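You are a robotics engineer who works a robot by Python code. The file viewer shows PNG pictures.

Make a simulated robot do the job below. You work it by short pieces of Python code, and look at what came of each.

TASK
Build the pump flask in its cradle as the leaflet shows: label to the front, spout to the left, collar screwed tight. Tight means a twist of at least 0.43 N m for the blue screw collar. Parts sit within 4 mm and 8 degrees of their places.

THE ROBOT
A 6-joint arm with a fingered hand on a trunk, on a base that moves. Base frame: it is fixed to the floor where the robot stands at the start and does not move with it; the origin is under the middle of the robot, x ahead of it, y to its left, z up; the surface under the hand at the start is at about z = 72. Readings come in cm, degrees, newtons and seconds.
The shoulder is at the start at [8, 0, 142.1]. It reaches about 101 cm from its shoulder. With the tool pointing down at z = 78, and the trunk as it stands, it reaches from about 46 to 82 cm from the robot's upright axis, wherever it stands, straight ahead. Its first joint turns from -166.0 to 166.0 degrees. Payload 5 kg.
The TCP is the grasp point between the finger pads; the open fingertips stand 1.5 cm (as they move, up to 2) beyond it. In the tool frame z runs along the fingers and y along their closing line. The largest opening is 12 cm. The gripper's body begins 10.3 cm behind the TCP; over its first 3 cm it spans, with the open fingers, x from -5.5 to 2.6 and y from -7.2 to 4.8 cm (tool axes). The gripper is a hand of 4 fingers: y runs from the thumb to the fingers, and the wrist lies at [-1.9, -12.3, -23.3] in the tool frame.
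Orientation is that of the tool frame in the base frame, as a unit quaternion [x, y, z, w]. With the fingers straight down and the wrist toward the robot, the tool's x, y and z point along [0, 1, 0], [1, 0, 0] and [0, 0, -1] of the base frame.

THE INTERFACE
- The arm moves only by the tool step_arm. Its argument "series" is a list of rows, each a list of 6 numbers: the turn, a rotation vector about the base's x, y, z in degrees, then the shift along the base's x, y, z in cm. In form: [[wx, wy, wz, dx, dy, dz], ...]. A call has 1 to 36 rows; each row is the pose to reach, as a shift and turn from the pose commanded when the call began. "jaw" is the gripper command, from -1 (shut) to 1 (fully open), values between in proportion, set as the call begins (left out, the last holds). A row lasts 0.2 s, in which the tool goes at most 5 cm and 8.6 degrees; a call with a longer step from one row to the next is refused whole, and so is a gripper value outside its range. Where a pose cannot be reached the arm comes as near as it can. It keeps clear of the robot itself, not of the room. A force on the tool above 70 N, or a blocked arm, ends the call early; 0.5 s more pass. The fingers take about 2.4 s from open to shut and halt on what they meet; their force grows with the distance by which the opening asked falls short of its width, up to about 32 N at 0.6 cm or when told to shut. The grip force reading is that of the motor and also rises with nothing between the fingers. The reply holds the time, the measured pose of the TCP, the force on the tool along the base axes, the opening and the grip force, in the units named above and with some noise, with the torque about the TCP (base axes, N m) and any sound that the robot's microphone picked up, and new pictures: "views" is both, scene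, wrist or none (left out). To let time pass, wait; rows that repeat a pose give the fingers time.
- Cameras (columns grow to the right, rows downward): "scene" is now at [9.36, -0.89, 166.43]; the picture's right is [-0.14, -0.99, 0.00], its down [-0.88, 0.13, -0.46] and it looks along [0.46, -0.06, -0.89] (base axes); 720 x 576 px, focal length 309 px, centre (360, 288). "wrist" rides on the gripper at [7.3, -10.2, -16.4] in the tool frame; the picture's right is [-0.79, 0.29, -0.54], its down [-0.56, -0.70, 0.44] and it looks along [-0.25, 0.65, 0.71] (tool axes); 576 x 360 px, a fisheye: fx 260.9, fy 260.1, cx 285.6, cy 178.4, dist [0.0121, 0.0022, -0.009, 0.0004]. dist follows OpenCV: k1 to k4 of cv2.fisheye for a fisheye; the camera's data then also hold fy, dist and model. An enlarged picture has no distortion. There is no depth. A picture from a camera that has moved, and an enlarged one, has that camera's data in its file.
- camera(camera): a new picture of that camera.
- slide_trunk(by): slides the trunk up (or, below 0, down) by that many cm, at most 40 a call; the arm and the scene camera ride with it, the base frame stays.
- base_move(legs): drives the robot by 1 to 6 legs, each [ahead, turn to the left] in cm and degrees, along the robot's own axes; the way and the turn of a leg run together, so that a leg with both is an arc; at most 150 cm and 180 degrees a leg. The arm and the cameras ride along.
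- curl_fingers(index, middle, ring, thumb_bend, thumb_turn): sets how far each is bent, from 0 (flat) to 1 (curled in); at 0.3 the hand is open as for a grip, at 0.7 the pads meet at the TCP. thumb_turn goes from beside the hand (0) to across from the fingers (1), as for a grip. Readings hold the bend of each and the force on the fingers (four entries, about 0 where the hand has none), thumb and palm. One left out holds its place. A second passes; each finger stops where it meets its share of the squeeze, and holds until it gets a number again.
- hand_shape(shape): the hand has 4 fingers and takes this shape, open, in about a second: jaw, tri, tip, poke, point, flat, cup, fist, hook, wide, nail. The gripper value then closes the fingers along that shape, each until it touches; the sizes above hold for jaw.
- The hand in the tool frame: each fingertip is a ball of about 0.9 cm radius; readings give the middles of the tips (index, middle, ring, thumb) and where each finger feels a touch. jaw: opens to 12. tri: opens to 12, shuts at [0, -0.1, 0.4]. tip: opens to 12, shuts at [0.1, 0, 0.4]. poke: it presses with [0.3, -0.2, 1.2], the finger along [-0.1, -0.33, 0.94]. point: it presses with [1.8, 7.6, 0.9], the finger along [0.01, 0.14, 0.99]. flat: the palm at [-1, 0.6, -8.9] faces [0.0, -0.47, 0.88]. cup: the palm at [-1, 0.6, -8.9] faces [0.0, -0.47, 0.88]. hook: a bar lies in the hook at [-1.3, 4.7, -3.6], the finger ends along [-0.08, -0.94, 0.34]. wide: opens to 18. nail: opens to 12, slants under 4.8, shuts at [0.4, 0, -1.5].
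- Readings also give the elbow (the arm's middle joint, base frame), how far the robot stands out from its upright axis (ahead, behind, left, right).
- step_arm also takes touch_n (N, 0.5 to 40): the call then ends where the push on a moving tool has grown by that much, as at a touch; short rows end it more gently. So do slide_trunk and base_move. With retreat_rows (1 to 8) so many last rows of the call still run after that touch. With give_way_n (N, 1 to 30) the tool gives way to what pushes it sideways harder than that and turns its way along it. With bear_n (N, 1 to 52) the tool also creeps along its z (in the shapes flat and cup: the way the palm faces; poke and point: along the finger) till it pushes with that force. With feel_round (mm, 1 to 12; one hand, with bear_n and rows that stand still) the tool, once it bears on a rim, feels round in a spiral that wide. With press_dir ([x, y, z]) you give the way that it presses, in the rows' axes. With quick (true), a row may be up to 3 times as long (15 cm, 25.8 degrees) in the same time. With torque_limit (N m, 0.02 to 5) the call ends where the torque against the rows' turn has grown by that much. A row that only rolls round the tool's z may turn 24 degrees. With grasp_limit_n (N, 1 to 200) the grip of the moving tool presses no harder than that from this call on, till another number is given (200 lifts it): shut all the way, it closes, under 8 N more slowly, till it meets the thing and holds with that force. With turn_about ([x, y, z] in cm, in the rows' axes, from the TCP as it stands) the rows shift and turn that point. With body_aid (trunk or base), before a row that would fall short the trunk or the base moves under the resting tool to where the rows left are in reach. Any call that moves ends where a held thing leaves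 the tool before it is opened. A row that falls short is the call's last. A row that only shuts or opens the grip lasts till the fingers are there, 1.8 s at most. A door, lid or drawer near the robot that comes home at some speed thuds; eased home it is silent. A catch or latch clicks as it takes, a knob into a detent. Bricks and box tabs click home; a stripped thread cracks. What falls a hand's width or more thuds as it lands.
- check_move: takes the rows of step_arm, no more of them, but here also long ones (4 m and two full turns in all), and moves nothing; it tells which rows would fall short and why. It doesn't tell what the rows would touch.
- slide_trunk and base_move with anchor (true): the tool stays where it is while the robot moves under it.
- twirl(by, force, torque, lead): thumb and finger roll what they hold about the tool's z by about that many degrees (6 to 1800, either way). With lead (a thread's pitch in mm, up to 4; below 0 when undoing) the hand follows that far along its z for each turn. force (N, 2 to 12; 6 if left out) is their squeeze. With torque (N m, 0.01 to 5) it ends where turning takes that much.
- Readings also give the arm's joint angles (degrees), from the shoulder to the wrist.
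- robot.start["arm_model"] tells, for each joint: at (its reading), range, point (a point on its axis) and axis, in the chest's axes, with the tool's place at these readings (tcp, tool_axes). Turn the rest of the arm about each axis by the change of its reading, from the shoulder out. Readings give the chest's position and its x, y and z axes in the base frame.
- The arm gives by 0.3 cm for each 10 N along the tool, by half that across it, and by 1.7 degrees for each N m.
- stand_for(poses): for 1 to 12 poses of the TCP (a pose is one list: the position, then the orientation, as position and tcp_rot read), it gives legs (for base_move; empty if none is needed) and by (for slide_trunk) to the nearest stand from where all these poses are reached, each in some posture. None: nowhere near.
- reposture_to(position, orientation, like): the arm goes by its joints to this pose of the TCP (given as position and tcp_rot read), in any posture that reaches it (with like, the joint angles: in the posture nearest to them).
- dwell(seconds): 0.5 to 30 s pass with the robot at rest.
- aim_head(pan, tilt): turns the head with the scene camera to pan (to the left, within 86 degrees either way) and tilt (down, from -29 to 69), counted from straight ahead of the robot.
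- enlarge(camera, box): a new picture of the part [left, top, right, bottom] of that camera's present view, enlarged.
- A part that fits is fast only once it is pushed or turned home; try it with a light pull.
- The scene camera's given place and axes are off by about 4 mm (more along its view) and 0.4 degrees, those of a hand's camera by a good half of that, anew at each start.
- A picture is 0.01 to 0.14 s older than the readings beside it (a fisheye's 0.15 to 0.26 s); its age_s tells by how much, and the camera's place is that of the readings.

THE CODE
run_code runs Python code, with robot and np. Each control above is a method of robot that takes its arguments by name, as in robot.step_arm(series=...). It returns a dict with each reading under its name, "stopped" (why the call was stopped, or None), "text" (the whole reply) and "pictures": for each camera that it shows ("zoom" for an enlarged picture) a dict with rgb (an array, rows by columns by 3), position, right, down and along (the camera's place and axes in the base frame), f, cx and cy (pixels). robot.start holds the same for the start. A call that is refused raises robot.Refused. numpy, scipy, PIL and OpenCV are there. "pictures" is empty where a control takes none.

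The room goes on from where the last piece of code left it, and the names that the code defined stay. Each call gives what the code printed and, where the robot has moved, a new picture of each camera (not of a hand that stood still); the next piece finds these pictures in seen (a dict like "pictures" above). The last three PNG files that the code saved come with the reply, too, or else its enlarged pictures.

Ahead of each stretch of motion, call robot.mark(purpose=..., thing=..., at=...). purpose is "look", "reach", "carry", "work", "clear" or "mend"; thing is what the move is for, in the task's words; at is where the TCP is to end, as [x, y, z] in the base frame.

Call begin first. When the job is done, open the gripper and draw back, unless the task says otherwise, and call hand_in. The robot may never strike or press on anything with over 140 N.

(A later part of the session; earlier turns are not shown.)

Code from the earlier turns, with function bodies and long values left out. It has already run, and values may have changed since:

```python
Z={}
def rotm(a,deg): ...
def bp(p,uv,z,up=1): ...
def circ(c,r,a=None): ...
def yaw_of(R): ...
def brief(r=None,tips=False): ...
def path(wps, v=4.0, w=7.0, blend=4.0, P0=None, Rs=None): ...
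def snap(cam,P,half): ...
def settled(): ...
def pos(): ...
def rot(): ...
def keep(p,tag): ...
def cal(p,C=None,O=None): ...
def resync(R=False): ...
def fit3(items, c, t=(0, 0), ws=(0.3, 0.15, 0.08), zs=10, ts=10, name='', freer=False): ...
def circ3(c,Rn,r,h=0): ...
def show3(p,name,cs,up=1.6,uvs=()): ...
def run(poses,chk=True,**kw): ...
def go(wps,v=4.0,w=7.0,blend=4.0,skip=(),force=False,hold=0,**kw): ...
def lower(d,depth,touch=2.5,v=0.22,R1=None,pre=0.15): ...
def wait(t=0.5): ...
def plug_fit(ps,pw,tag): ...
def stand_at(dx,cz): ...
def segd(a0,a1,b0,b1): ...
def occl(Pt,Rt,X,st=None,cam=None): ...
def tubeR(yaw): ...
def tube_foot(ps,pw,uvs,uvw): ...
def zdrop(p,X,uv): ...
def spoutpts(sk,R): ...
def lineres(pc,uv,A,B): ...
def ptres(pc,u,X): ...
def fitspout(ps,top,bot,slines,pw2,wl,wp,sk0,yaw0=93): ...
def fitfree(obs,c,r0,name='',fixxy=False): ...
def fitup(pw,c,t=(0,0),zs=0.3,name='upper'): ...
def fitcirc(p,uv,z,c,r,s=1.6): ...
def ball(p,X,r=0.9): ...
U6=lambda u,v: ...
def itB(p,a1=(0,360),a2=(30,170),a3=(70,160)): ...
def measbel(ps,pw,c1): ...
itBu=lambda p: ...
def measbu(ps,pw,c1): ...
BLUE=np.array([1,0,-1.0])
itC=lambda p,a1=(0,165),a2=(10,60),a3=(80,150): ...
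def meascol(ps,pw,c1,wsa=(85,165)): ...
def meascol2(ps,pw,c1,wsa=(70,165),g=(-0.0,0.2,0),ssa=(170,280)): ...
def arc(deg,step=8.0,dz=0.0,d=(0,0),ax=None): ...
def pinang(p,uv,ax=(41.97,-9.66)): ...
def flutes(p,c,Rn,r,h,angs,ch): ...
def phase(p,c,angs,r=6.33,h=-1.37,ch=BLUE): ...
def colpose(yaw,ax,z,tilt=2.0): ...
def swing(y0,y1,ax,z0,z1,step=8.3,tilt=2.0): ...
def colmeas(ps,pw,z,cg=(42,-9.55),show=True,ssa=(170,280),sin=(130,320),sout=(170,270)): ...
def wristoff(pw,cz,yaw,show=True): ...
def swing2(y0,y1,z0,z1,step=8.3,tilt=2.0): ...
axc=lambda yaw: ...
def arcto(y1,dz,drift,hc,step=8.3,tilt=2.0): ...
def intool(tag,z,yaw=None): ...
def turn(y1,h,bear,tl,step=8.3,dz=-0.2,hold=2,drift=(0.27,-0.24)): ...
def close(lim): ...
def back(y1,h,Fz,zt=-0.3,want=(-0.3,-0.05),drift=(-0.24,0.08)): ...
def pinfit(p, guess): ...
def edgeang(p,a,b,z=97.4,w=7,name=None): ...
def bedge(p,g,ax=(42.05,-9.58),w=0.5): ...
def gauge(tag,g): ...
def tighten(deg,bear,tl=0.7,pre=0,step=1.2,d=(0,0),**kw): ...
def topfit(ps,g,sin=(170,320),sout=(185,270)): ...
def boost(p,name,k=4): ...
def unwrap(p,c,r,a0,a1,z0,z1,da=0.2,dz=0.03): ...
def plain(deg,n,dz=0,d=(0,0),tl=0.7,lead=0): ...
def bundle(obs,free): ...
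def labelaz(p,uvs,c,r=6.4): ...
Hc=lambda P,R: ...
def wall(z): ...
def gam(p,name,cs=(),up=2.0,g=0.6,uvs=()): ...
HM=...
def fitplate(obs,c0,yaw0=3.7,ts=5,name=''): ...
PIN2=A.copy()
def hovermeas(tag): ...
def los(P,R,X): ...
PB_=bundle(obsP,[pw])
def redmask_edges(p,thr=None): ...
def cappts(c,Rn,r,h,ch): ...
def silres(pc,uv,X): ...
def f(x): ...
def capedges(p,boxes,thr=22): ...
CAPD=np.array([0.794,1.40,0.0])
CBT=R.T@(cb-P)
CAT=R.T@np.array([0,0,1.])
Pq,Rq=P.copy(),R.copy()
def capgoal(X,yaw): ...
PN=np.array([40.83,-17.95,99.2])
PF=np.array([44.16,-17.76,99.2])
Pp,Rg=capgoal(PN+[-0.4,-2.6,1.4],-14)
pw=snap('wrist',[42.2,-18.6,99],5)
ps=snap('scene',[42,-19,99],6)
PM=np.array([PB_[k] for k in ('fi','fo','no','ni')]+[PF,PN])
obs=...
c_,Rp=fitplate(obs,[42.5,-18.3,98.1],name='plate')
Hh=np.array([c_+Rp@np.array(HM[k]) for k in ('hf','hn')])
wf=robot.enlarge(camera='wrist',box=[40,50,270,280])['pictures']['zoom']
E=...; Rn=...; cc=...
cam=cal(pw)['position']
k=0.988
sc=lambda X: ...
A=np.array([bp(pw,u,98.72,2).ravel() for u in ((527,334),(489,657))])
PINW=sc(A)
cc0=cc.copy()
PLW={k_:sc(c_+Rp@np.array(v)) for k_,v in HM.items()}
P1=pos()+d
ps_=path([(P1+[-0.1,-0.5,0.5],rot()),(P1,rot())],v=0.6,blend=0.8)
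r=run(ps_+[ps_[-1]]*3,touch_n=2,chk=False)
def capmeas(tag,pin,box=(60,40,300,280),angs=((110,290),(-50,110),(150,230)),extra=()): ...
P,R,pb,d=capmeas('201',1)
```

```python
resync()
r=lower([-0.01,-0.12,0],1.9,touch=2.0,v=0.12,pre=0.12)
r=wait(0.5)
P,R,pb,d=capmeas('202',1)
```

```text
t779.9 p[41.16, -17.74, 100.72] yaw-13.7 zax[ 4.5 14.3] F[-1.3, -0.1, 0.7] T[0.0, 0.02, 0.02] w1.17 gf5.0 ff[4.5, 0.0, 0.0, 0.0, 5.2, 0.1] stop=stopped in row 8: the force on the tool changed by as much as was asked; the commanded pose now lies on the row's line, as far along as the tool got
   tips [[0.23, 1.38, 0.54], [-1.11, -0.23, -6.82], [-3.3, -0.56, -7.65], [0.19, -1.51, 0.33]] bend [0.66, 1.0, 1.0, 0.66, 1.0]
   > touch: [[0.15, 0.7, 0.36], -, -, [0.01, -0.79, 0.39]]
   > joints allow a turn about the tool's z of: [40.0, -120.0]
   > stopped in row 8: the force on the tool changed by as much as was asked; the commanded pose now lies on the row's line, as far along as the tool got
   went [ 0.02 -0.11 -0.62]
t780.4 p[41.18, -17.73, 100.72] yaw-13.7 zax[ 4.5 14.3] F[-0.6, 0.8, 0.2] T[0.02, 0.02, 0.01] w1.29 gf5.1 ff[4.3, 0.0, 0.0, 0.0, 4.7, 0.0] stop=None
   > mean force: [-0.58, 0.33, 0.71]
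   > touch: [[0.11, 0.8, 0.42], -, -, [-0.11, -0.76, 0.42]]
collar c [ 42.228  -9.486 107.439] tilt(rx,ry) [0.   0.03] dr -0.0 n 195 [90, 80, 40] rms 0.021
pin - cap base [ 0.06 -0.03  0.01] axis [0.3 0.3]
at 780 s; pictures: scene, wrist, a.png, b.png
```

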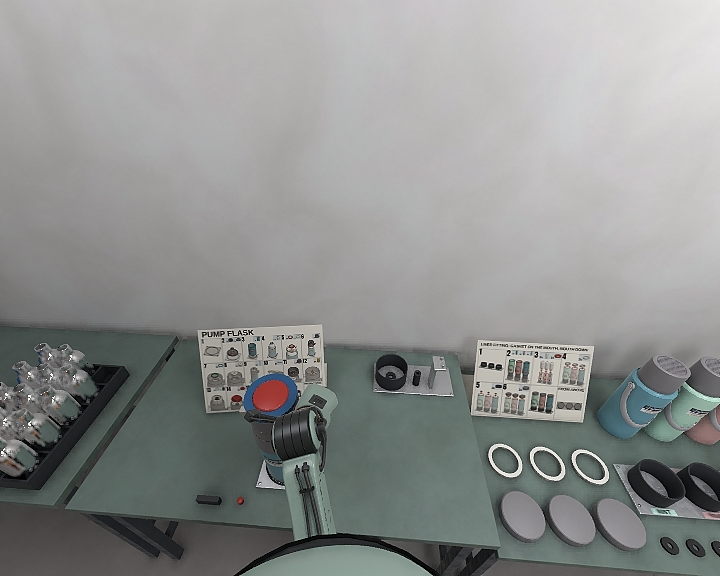

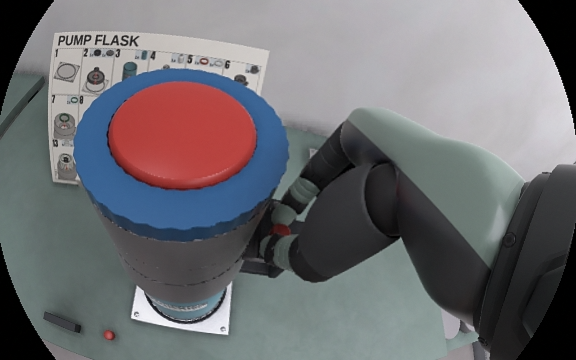

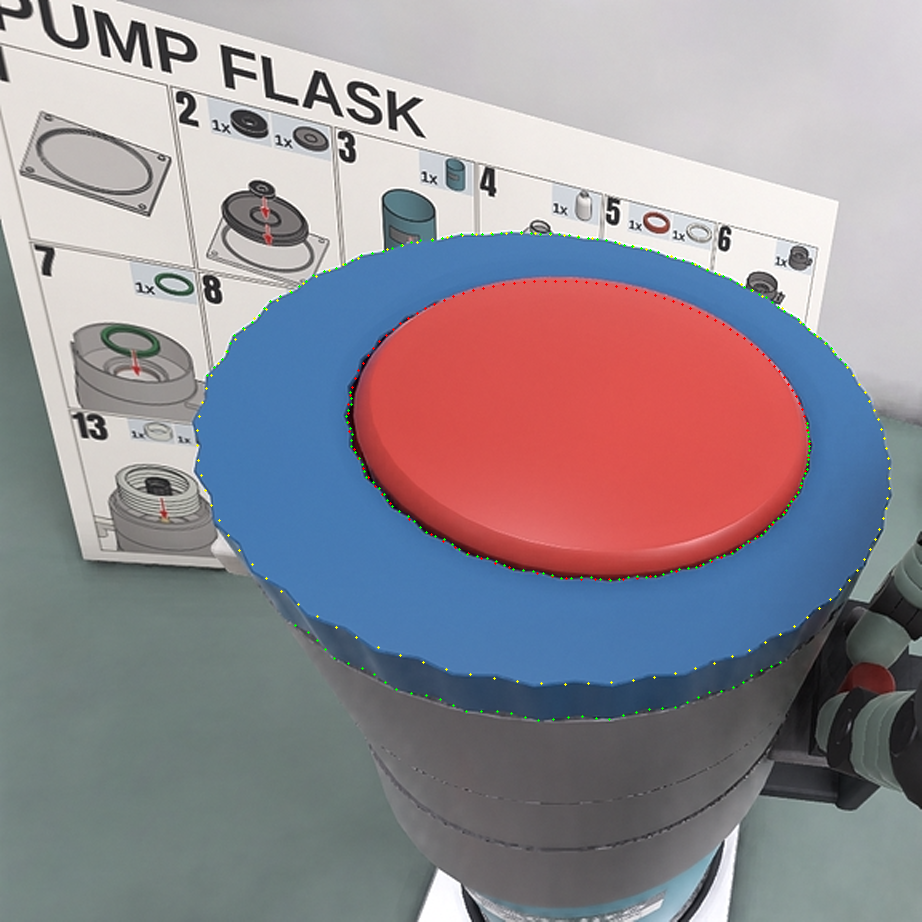

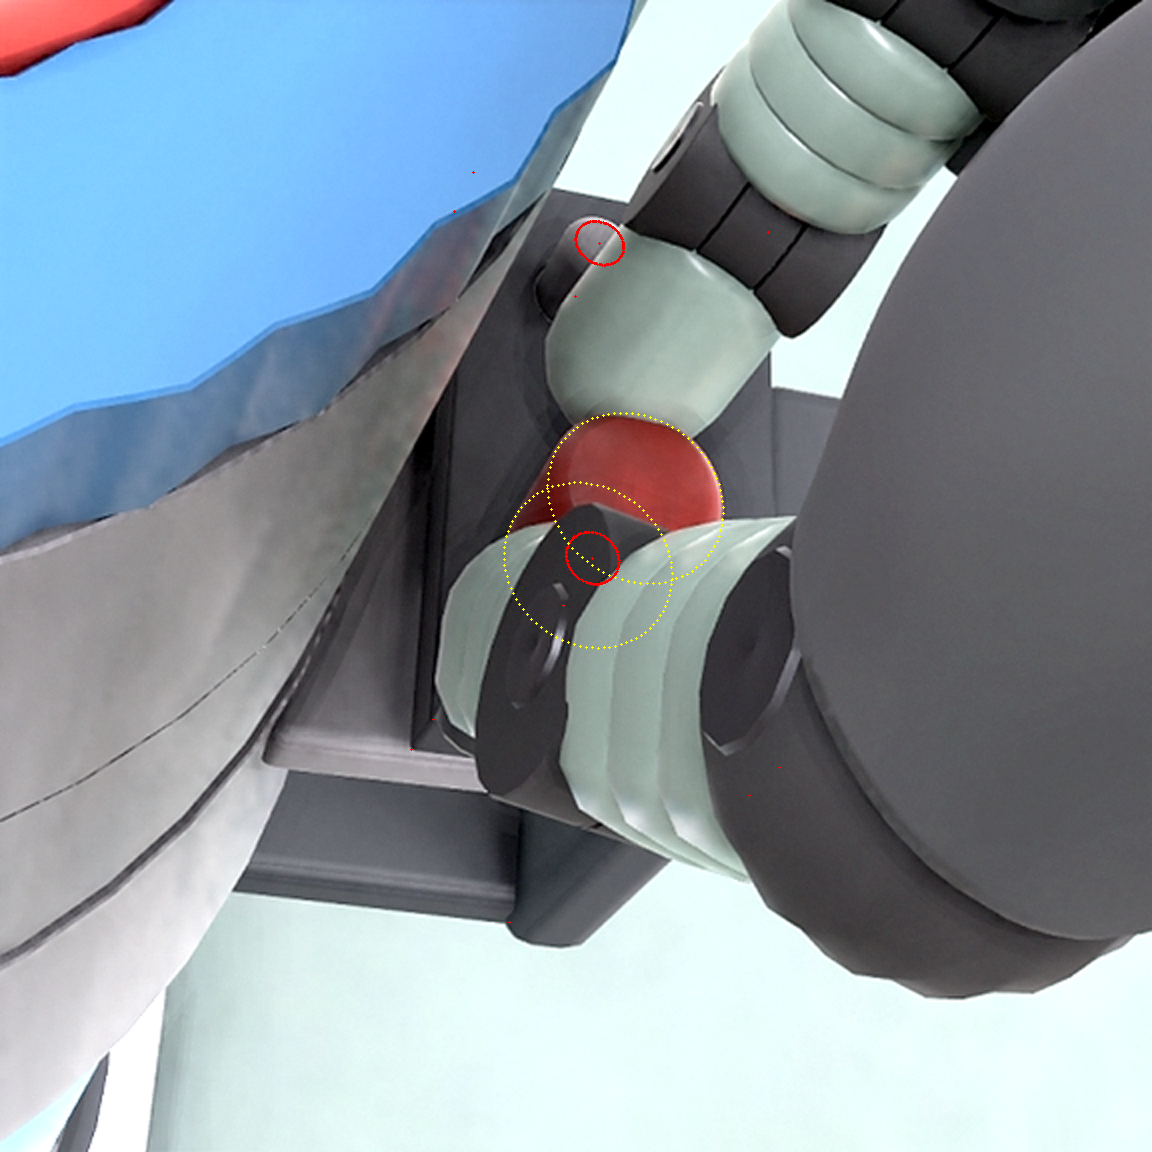

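```python
import inspect
print(pos(), rot())
```

```text
[ 40.95760011 -17.91627409 100.48285648] [[ 0.22512176  0.97091536  0.081508  ]
 [ 0.93929603 -0.23849747  0.24666156]
 [ 0.25892695  0.02103125 -0.96566791]]
at 780 s; pictures: none, as the robot has not moved
```

```python
P,R,pb,e=capmeas('203',1)
print(P,R@CBT+P)
pw=robot.camera(camera='wrist')['pictures']['wrist']
from PIL import Image
Image.fromarray(pw['rgb']).resize((1152,720)).save('c.png')
```

```text
collar c [ 42.228  -9.486 107.438] tilt(rx,ry) [0.   0.03] dr -0.0 n 195 [90, 80, 40] rms 0.021
pin - cap base [ 0.06 -0.03  0.01] axis [0.3 0.3]
[ 40.98093858 -17.90447961 100.48408346] [ 40.98604868 -17.83771334  98.89876561]
at 780 s; pictures: a.png, b.png, c.png
```

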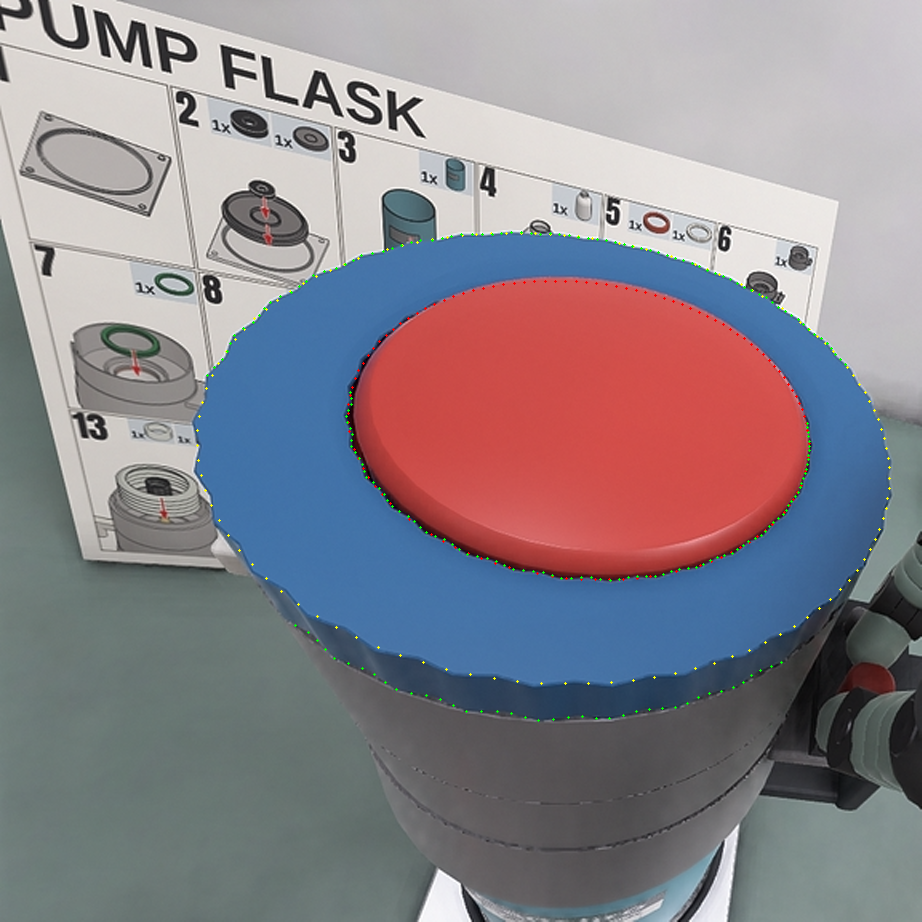

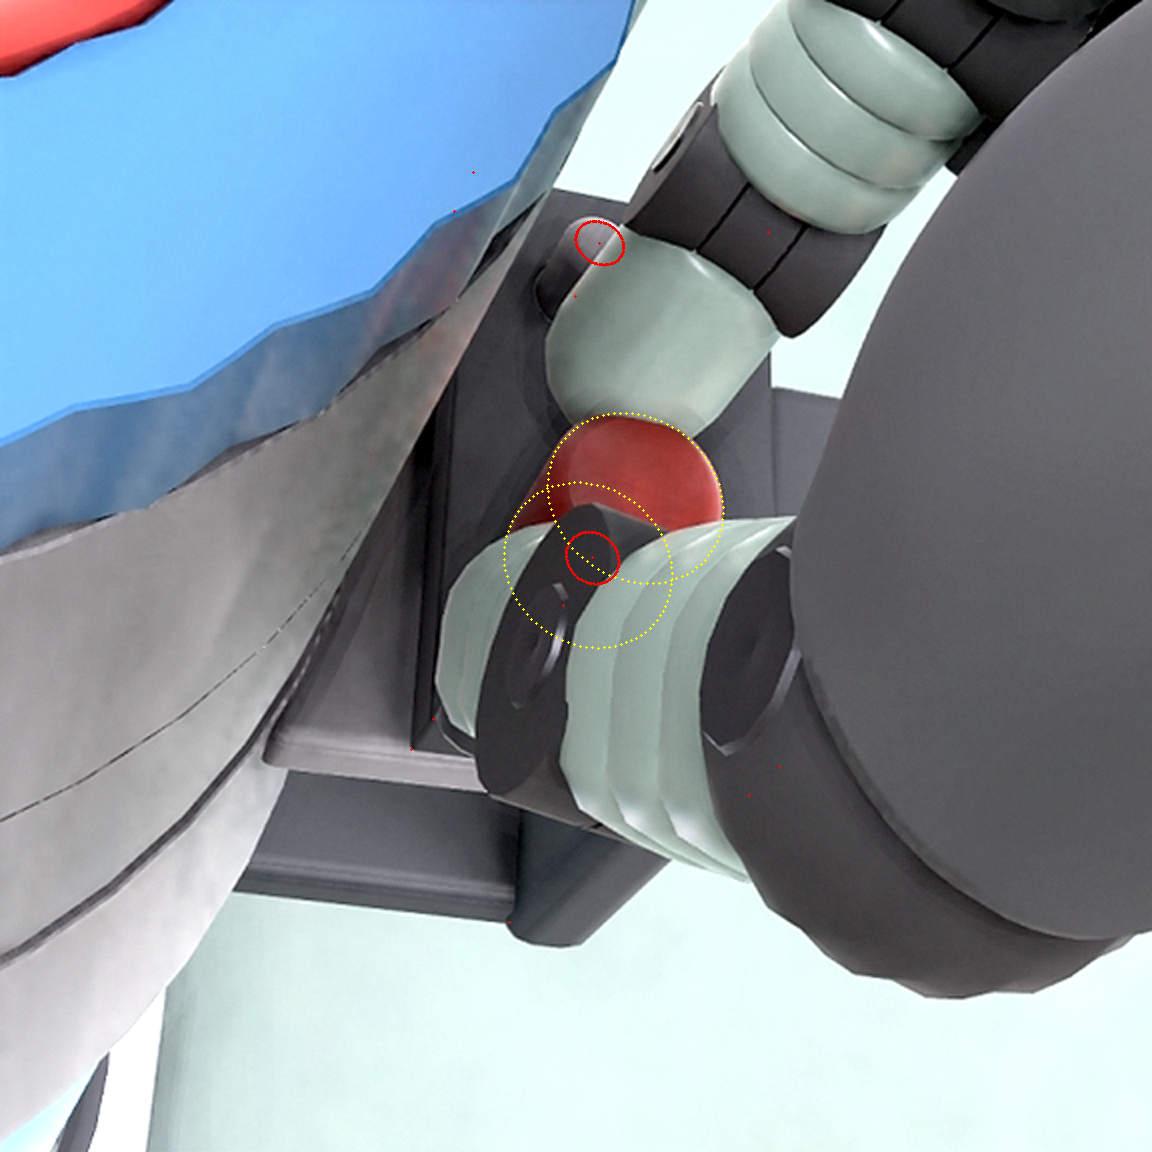

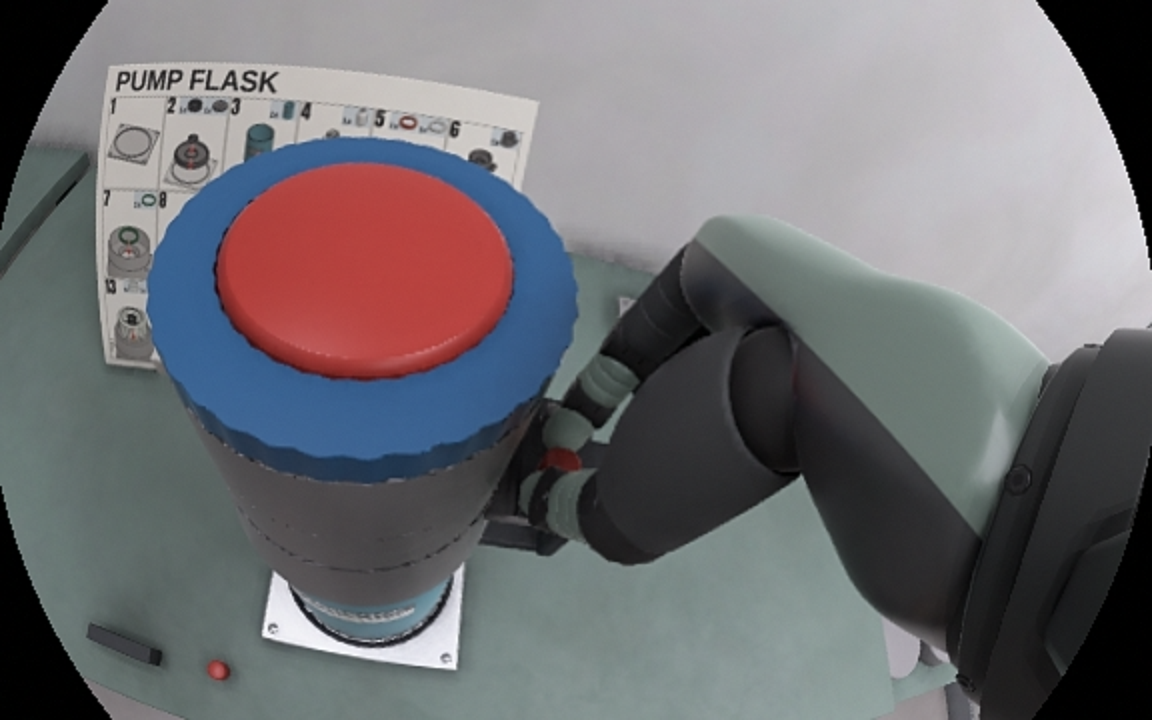

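```python
robot.mark(purpose='work',thing='red cap',at=[41.0,-17.85,99.5])
resync()
P0=pos()
r=run([(pos(),rot())]*6,bear_n=4,press_dir=[0,0,-1],chk=False);brief(r,True)
print('went',(pos()-P0).round(2))
P,R,pb,e=capmeas('204',1)
```

```text
t781.9 p[41.18, -17.79, 99.85] yaw-13.8 zax[ 4.7 14.2] F[0.2, -0.4, 2.0] T[0.03, 0.01, -0.03] w1.31 gf3.9 ff[4.5, 0.1, 0.0, 0.0, 5.1, 0.0] stop=None
   tips [[0.23, 1.38, 0.54], [-1.11, -0.23, -6.82], [-3.3, -0.56, -7.65], [0.0, -1.55, 0.32]] bend [0.66, 1.0, 1.0, 0.65, 1.0]
   > mean force: [-0.72, 0.08, 0.36]
   > touch: [[0.07, 0.73, 0.39], -, -, [-0.15, -0.8, 0.38]]
   > joints allow a turn about the tool's z of: [40.0, -120.0]
went [-0.12 -0.01 -0.62]
collar c [ 42.125  -9.514 107.524] tilt(rx,ry) [0.   0.02] dr -0.0 n 193 [90, 80, 40] rms 0.021
pin - cap base [ 0.07 -0.05  0.72] axis [0.3 0.3]
at 782 s; pictures: scene, wrist, a.png, b.png
```

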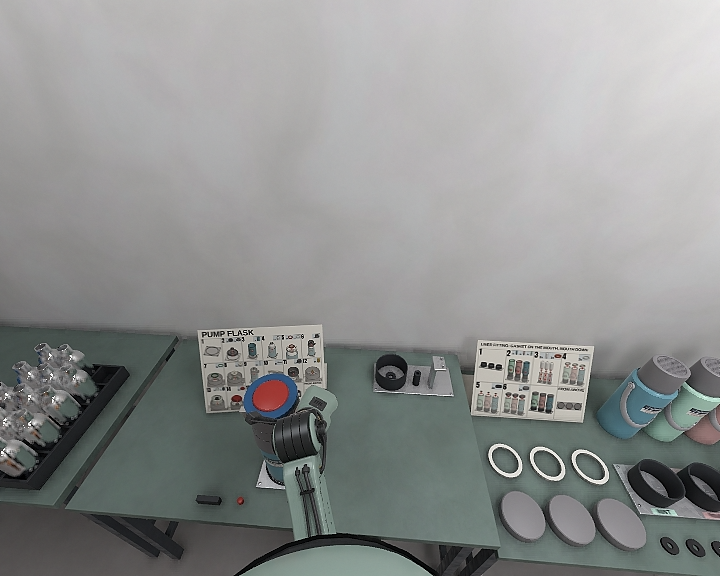

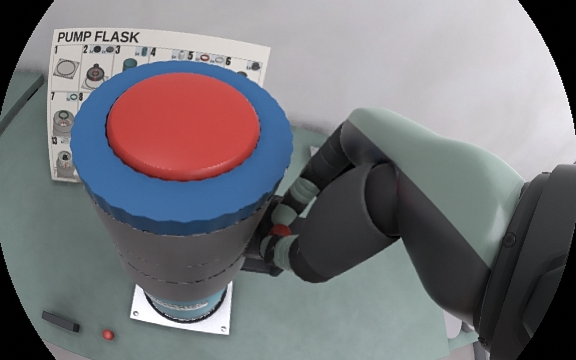

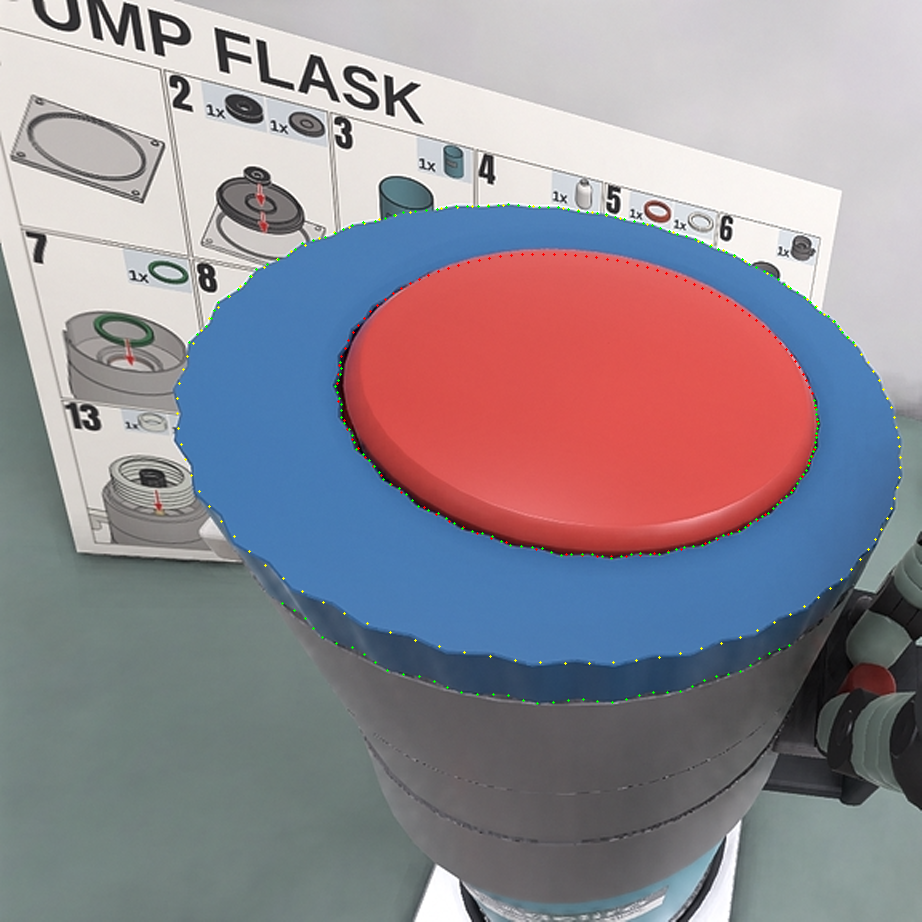

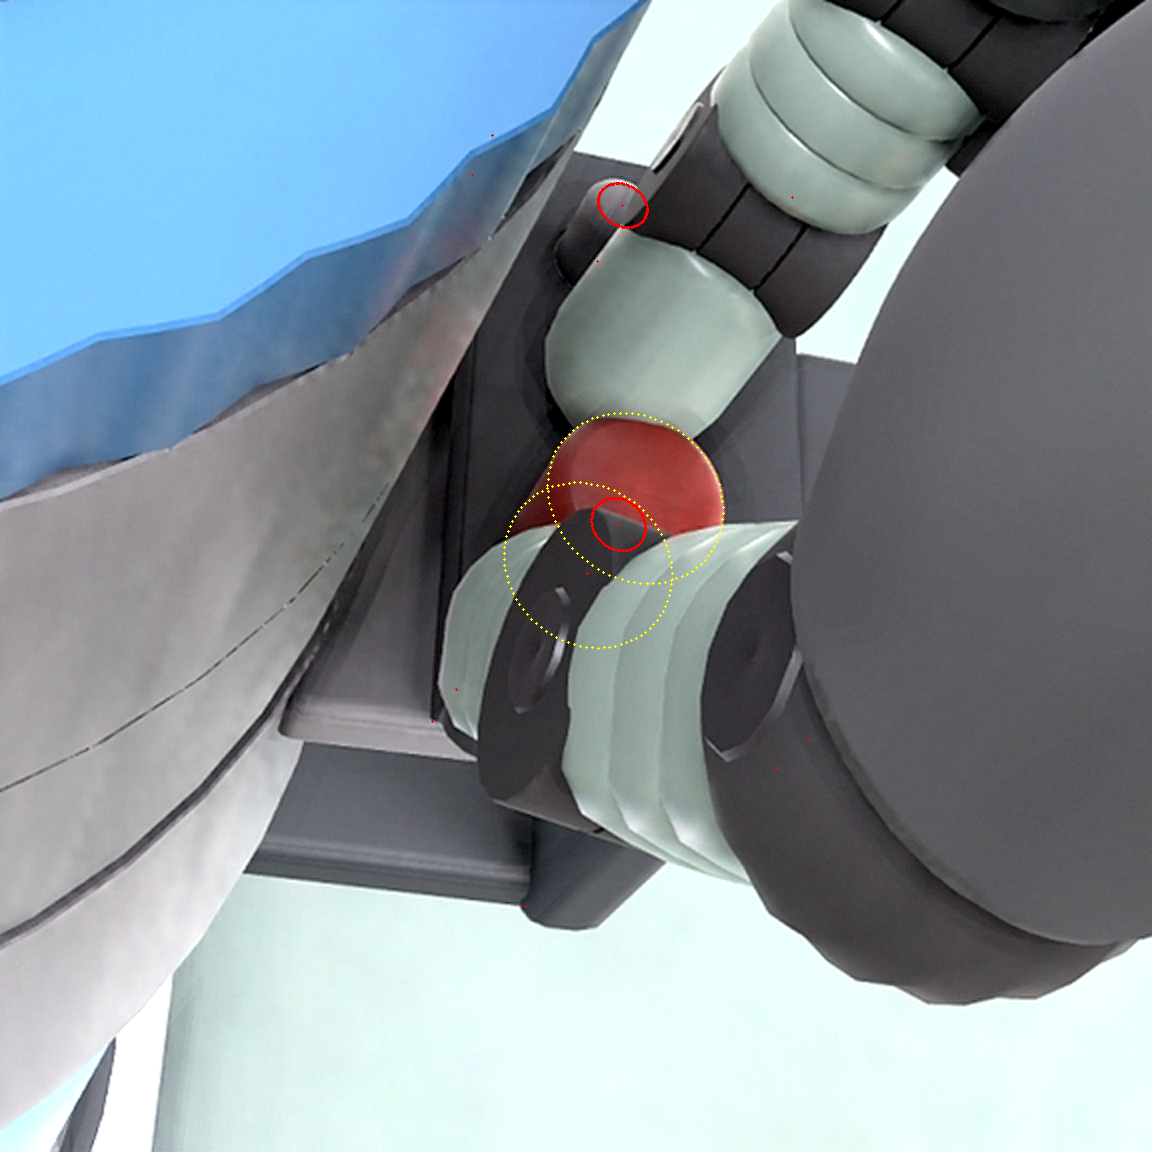

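```python
P0=pos()
r=run([(pos(),rot())]*8,bear_n=7,press_dir=[0,0,-1],chk=False);brief(r,True)
print('went',(pos()-P0).round(2))
P,R,pb,e=capmeas('205',1)
```

```text
t783.6 p[41.25, -17.84, 99.45] yaw-13.8 zax[ 4.9 14.4] F[-0.8, 0.4, 5.0] T[0.02, 0.01, 0.01] w1.35 gf4.5 ff[4.6, 0.0, 0.1, 0.0, 5.5, 0.0] stop=None
   tips [[0.26, 1.32, 0.46], [-1.11, -0.23, -6.82], [-3.3, -0.56, -7.65], [0.03, -1.61, 0.34]] bend [0.67, 1.0, 1.0, 0.65, 1.0]
   > mean force: [-0.71, 0.18, 5.18]
   > touch: [[0.12, 0.68, 0.41], -, -, [-0.17, -0.81, 0.29]]
   > joints allow a turn about the tool's z of: [50.0, -120.0]
went [-0.1  -0.01 -0.45]
collar c [ 42.007  -9.566 107.453] tilt(rx,ry) [0.02 0.03] dr -0.0 n 193 [90, 80, 40] rms 0.021
pin - cap base [ 0.05 -0.09  1.09] axis [0.1 0.2]
at 784 s; pictures: scene, wrist, a.png, b.png
```

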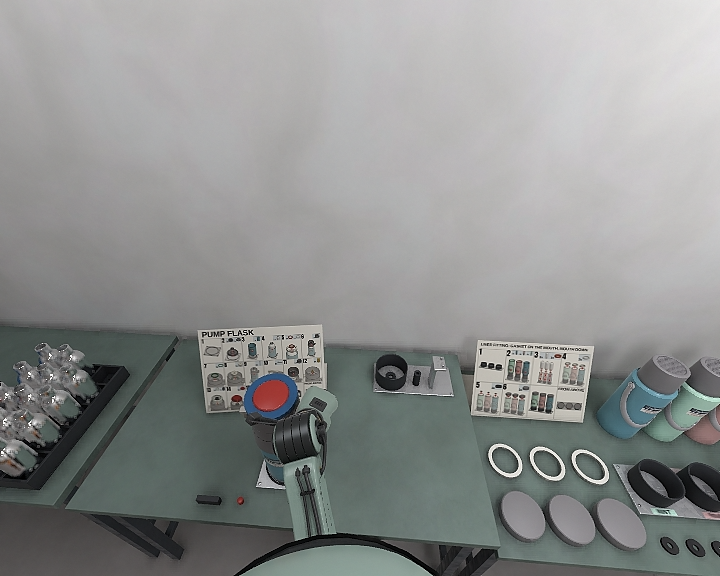

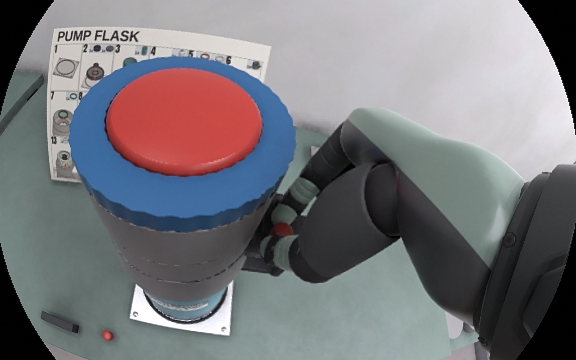

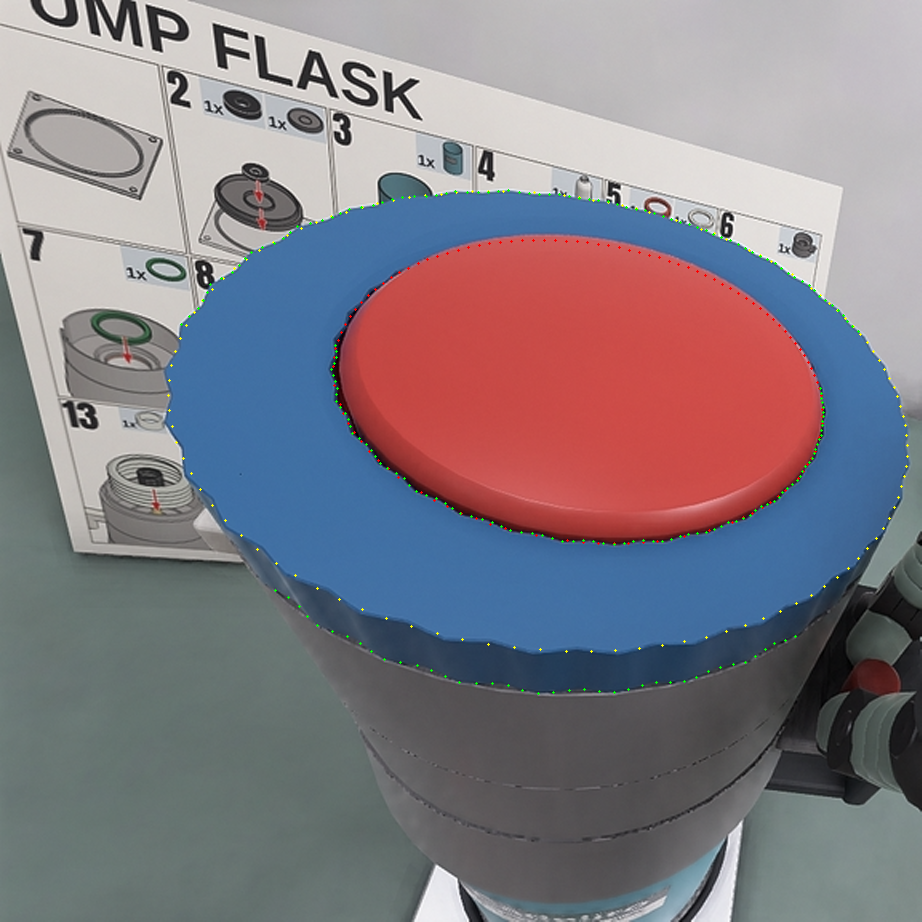

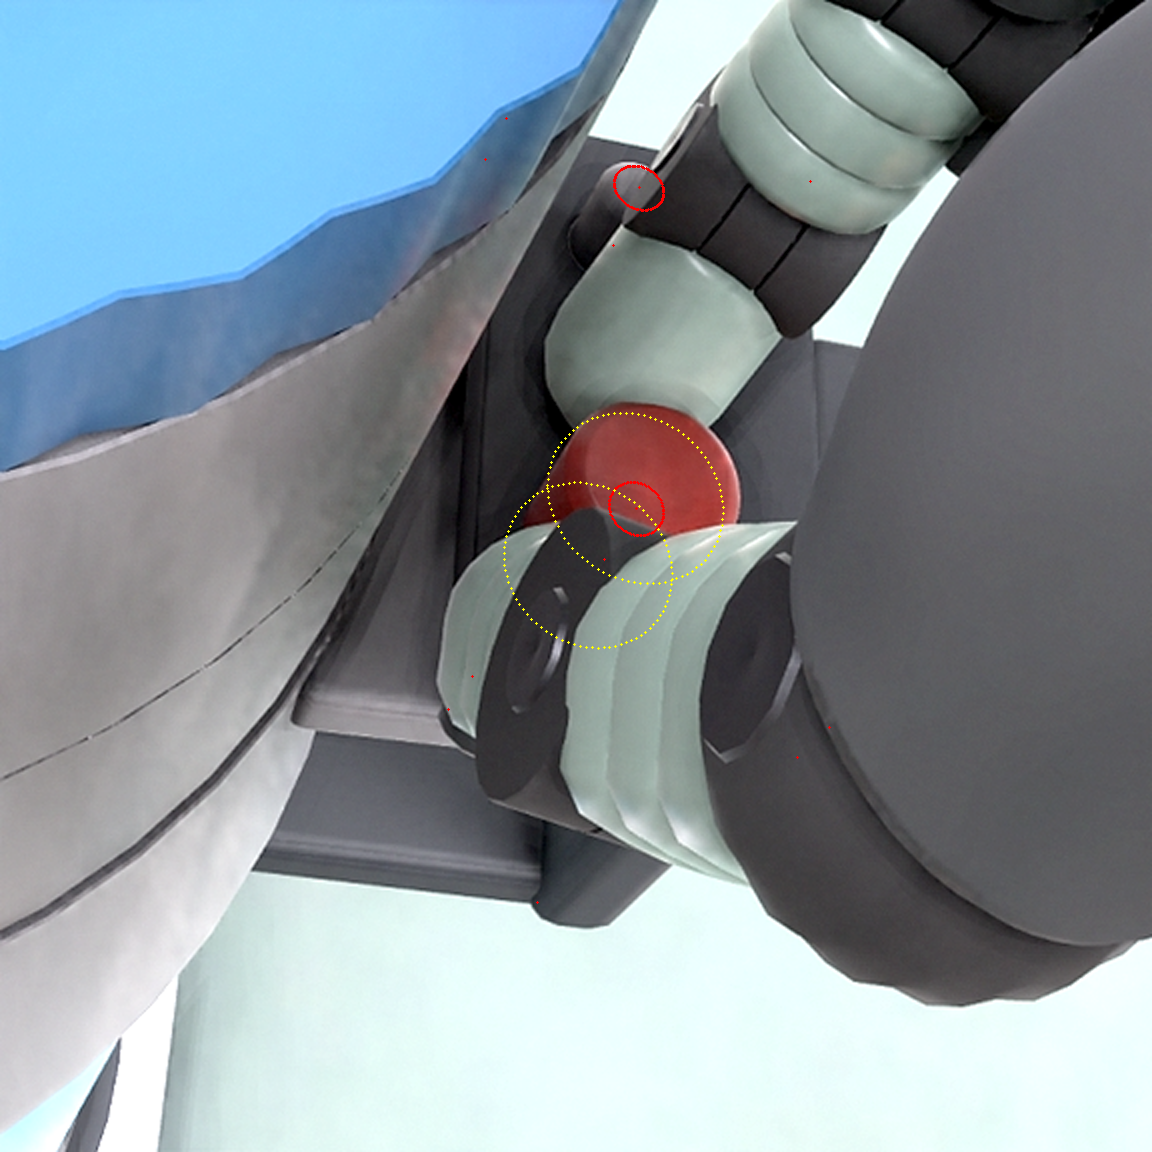

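```python
from scipy.optimize import least_squares
def capfit(tag,o,pin,boxes,free=('z','y')):
    p=Z[tag];pc=cal(p);E=capedges(p,boxes)
    def X(x): return cappts(PINW[pin]+o+[x[0],x[1],x[2]],np.eye(3),*CAPD)
    s=least_squares(lambda x:np.r_[silres(pc,E,X(x))/0.015,x[0]/0.03,x[1]/0.03],[0,0,-0.5],loss='soft_l1')
    print(tag,'cap base - pin top',s.x.round(3),'rms',silres(pc,E,X(s.x)).std().round(3),len(E));return s.x,E,X(s.x)
# boxes are in 1.6x px ; pictures above are 2x
bx=lambda a,b,c,d:(a*0.8,b*0.8,c*0.8,d*0.8)
oo={'w203':np.array([42.228,-9.486,107.438])-cc0,'w204':np.array([42.125,-9.514,107.524])-cc0,'w205':np.array([42.007,-9.566,107.453])-cc0}
for t in oo:
    x,E,X=capfit(t,oo[t],1,[bx(500,380,760,512)])
gam(Z['w205'],'b.png',[X[np.r_[0:90,450:540]]],g=0.8,uvs=[E])
```

```text
w203 cap base - pin top [-0.036  0.007 -0.065] rms 0.206 101
w204 cap base - pin top [-0.05   0.005 -0.796] rms 0.171 96
w205 cap base - pin top [-0.001 -0.011 -0.941] rms 0.151 105
at 784 s; pictures: b.png
```

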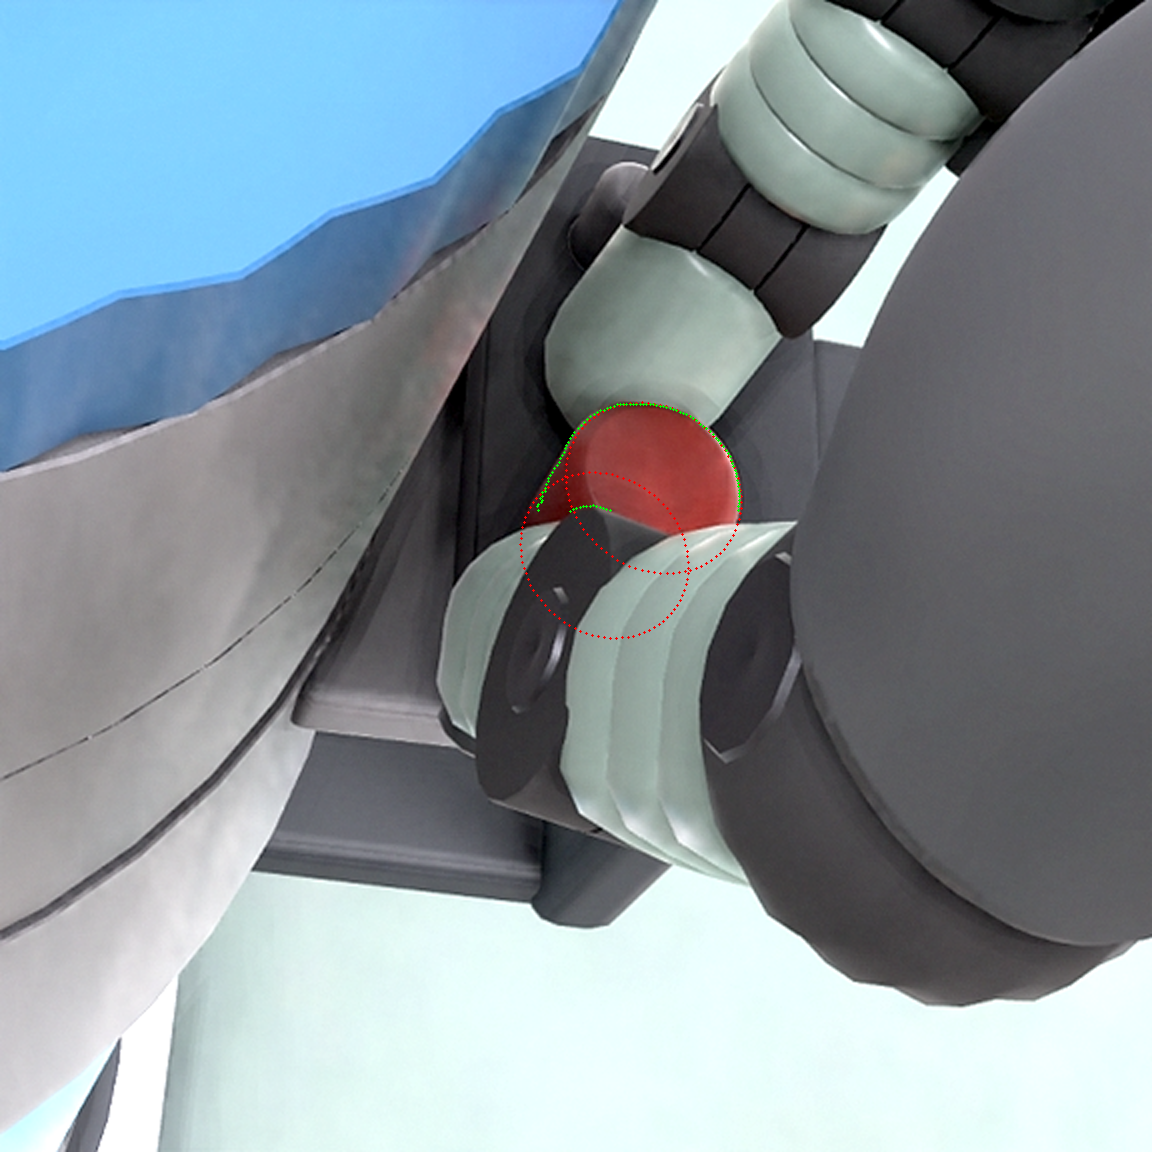

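```python
P0=pos()
r=run([(pos(),rot())]*10,bear_n=12,press_dir=[0,0,-1],jaw=-1,grasp_limit_n=16,chk=False);brief(r,True)
print('went',(pos()-P0).round(2))
P,R,pb,e=capmeas('206',1)
```

```text
t785.8 p[41.33, -17.81, 99.24] yaw-13.8 zax[ 5.3 14.3] F[-0.5, 1.8, 11.2] T[0.02, -0.13, 0.01] w1.24 gf15.8 ff[21.4, 0.0, 0.1, 0.0, 14.8, 0.0] stop=None
   tips [[0.13, 1.22, 0.4], [-1.06, -0.28, -6.84], [-3.32, -0.53, -7.71], [0.12, -1.52, 0.26]] bend [0.68, 1.0, 1.0, 0.66, 1.0]
   > mean force: [-0.56, 1.01, 10.6]
   > touch: [[-0.12, 0.77, 0.73], -, -, [-0.05, -0.82, 0.16]]
   > joints allow a turn about the tool's z of: [50.0, -130.0]
went [ 0.27  0.2  -0.09]
collar c [ 42.179  -9.538 107.55 ] tilt(rx,ry) [0.11 0.05] dr -0.0 n 180 [90, 80, 40] rms 0.021
pin - cap base [-0.06 -0.27  1.28] axis [-0.3  0.1]
at 786 s; pictures: scene, wrist, a.png, b.png
```

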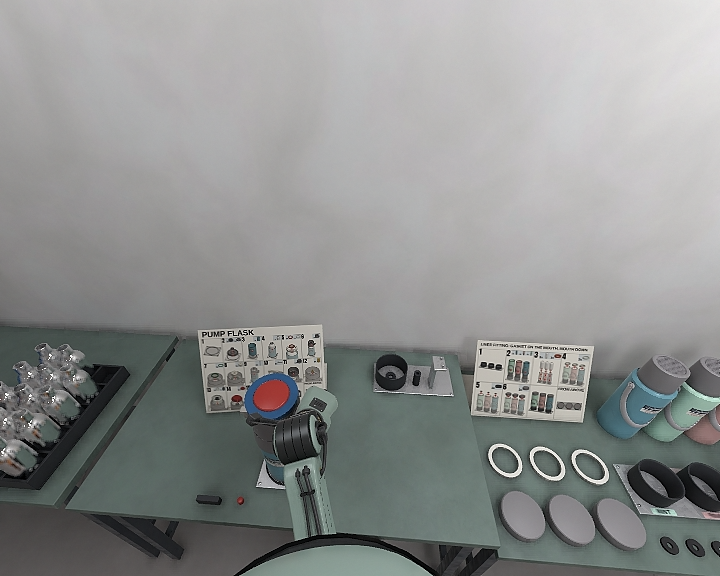

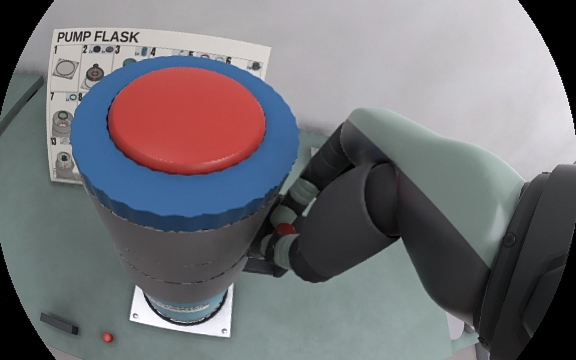

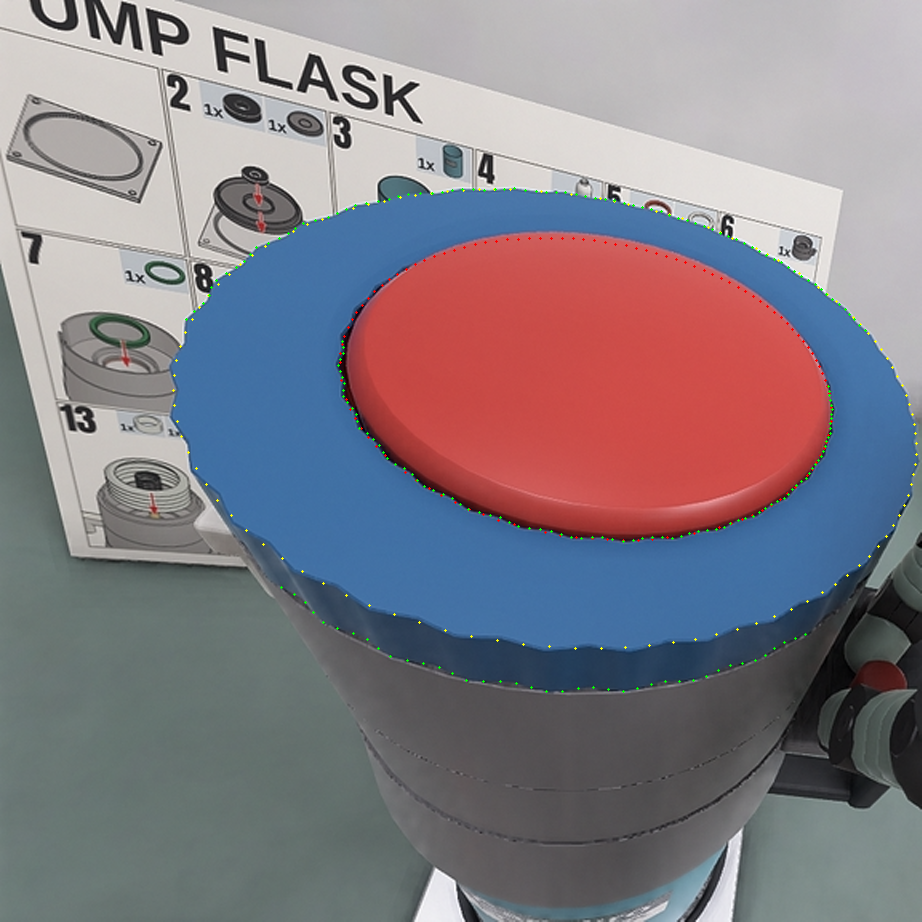

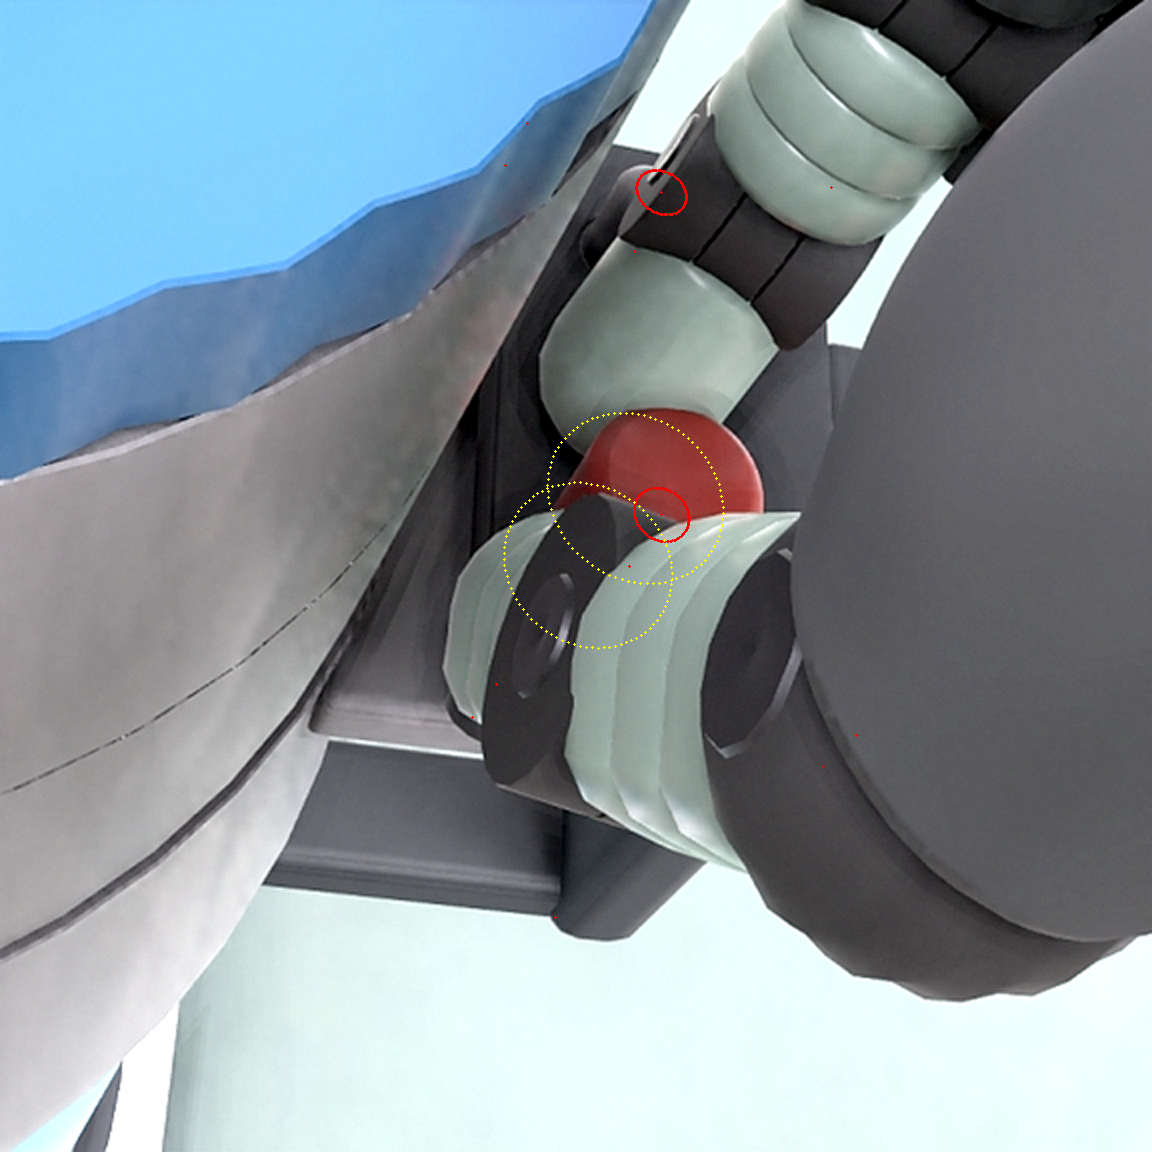

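```python
P0=pos();R0=rot()
ps=[(P0+[0,-0.02*k,0.11*k],R0) for k in (1,2,3)]
r=run(ps+[ps[-1]]*3,jaw=-1,grasp_limit_n=6,chk=False);brief(r,True)
P1=pos()
ps=[(P1+[0,0,0.1*k],R0) for k in (1,2)]
r=run(ps+[ps[-1]]*3,chk=False);brief(r,True)
P,R,pb,e=capmeas('207',1)
```

```text
t787.3 p[41.2, -17.81, 99.31] yaw-13.6 zax[ 5.  14.4] F[0.1, 1.2, 7.8] T[0.02, -0.05, 0.01] w1.03 gf6.1 ff[12.2, 0.1, 0.0, 0.0, 5.9, 0.0] stop=None
   tips [[0.13, 1.23, 0.52], [-1.06, -0.28, -6.84], [-3.32, -0.53, -7.71], [0.08, -1.57, 0.33]] bend [0.67, 1.0, 1.0, 0.66, 1.0]
   > mean force: [-0.32, 1.74, 7.7]
   > touch: [[-0.09, 0.87, 0.84], -, -, [-0.07, -0.93, 0.15]]
   > joints allow a turn about the tool's z of: [50.0, -130.0]
t788.3 p[41.22, -17.79, 99.35] yaw-13.8 zax[ 4.9 14.3] F[-1.1, 0.9, 5.2] T[0.0, -0.04, -0.04] w0.94 gf6.0 ff[7.7, 0.1, 0.1, 0.0, 5.8, 0.0] stop=None
   tips [[0.13, 1.23, 0.52], [-1.06, -0.28, -6.84], [-3.32, -0.53, -7.71], [0.08, -1.57, 0.33]] bend [0.67, 1.0, 1.0, 0.66, 1.0]
   > mean force: [-0.7, 2.02, 4.21]
   > touch: [[-0.07, 0.76, 0.7], -, -, [-0.1, -0.9, 0.21]]
   > joints allow a turn about the tool's z of: [50.0, -120.0]
collar c [ 42.225  -9.559 107.53 ] tilt(rx,ry) [0.03 0.03] dr -0.0 n 188 [90, 80, 40] rms 0.02
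pin - cap base [-0.04 -0.14  1.16] axis [0.  0.2]
at 788 s; pictures: scene, wrist, a.png, b.png
```

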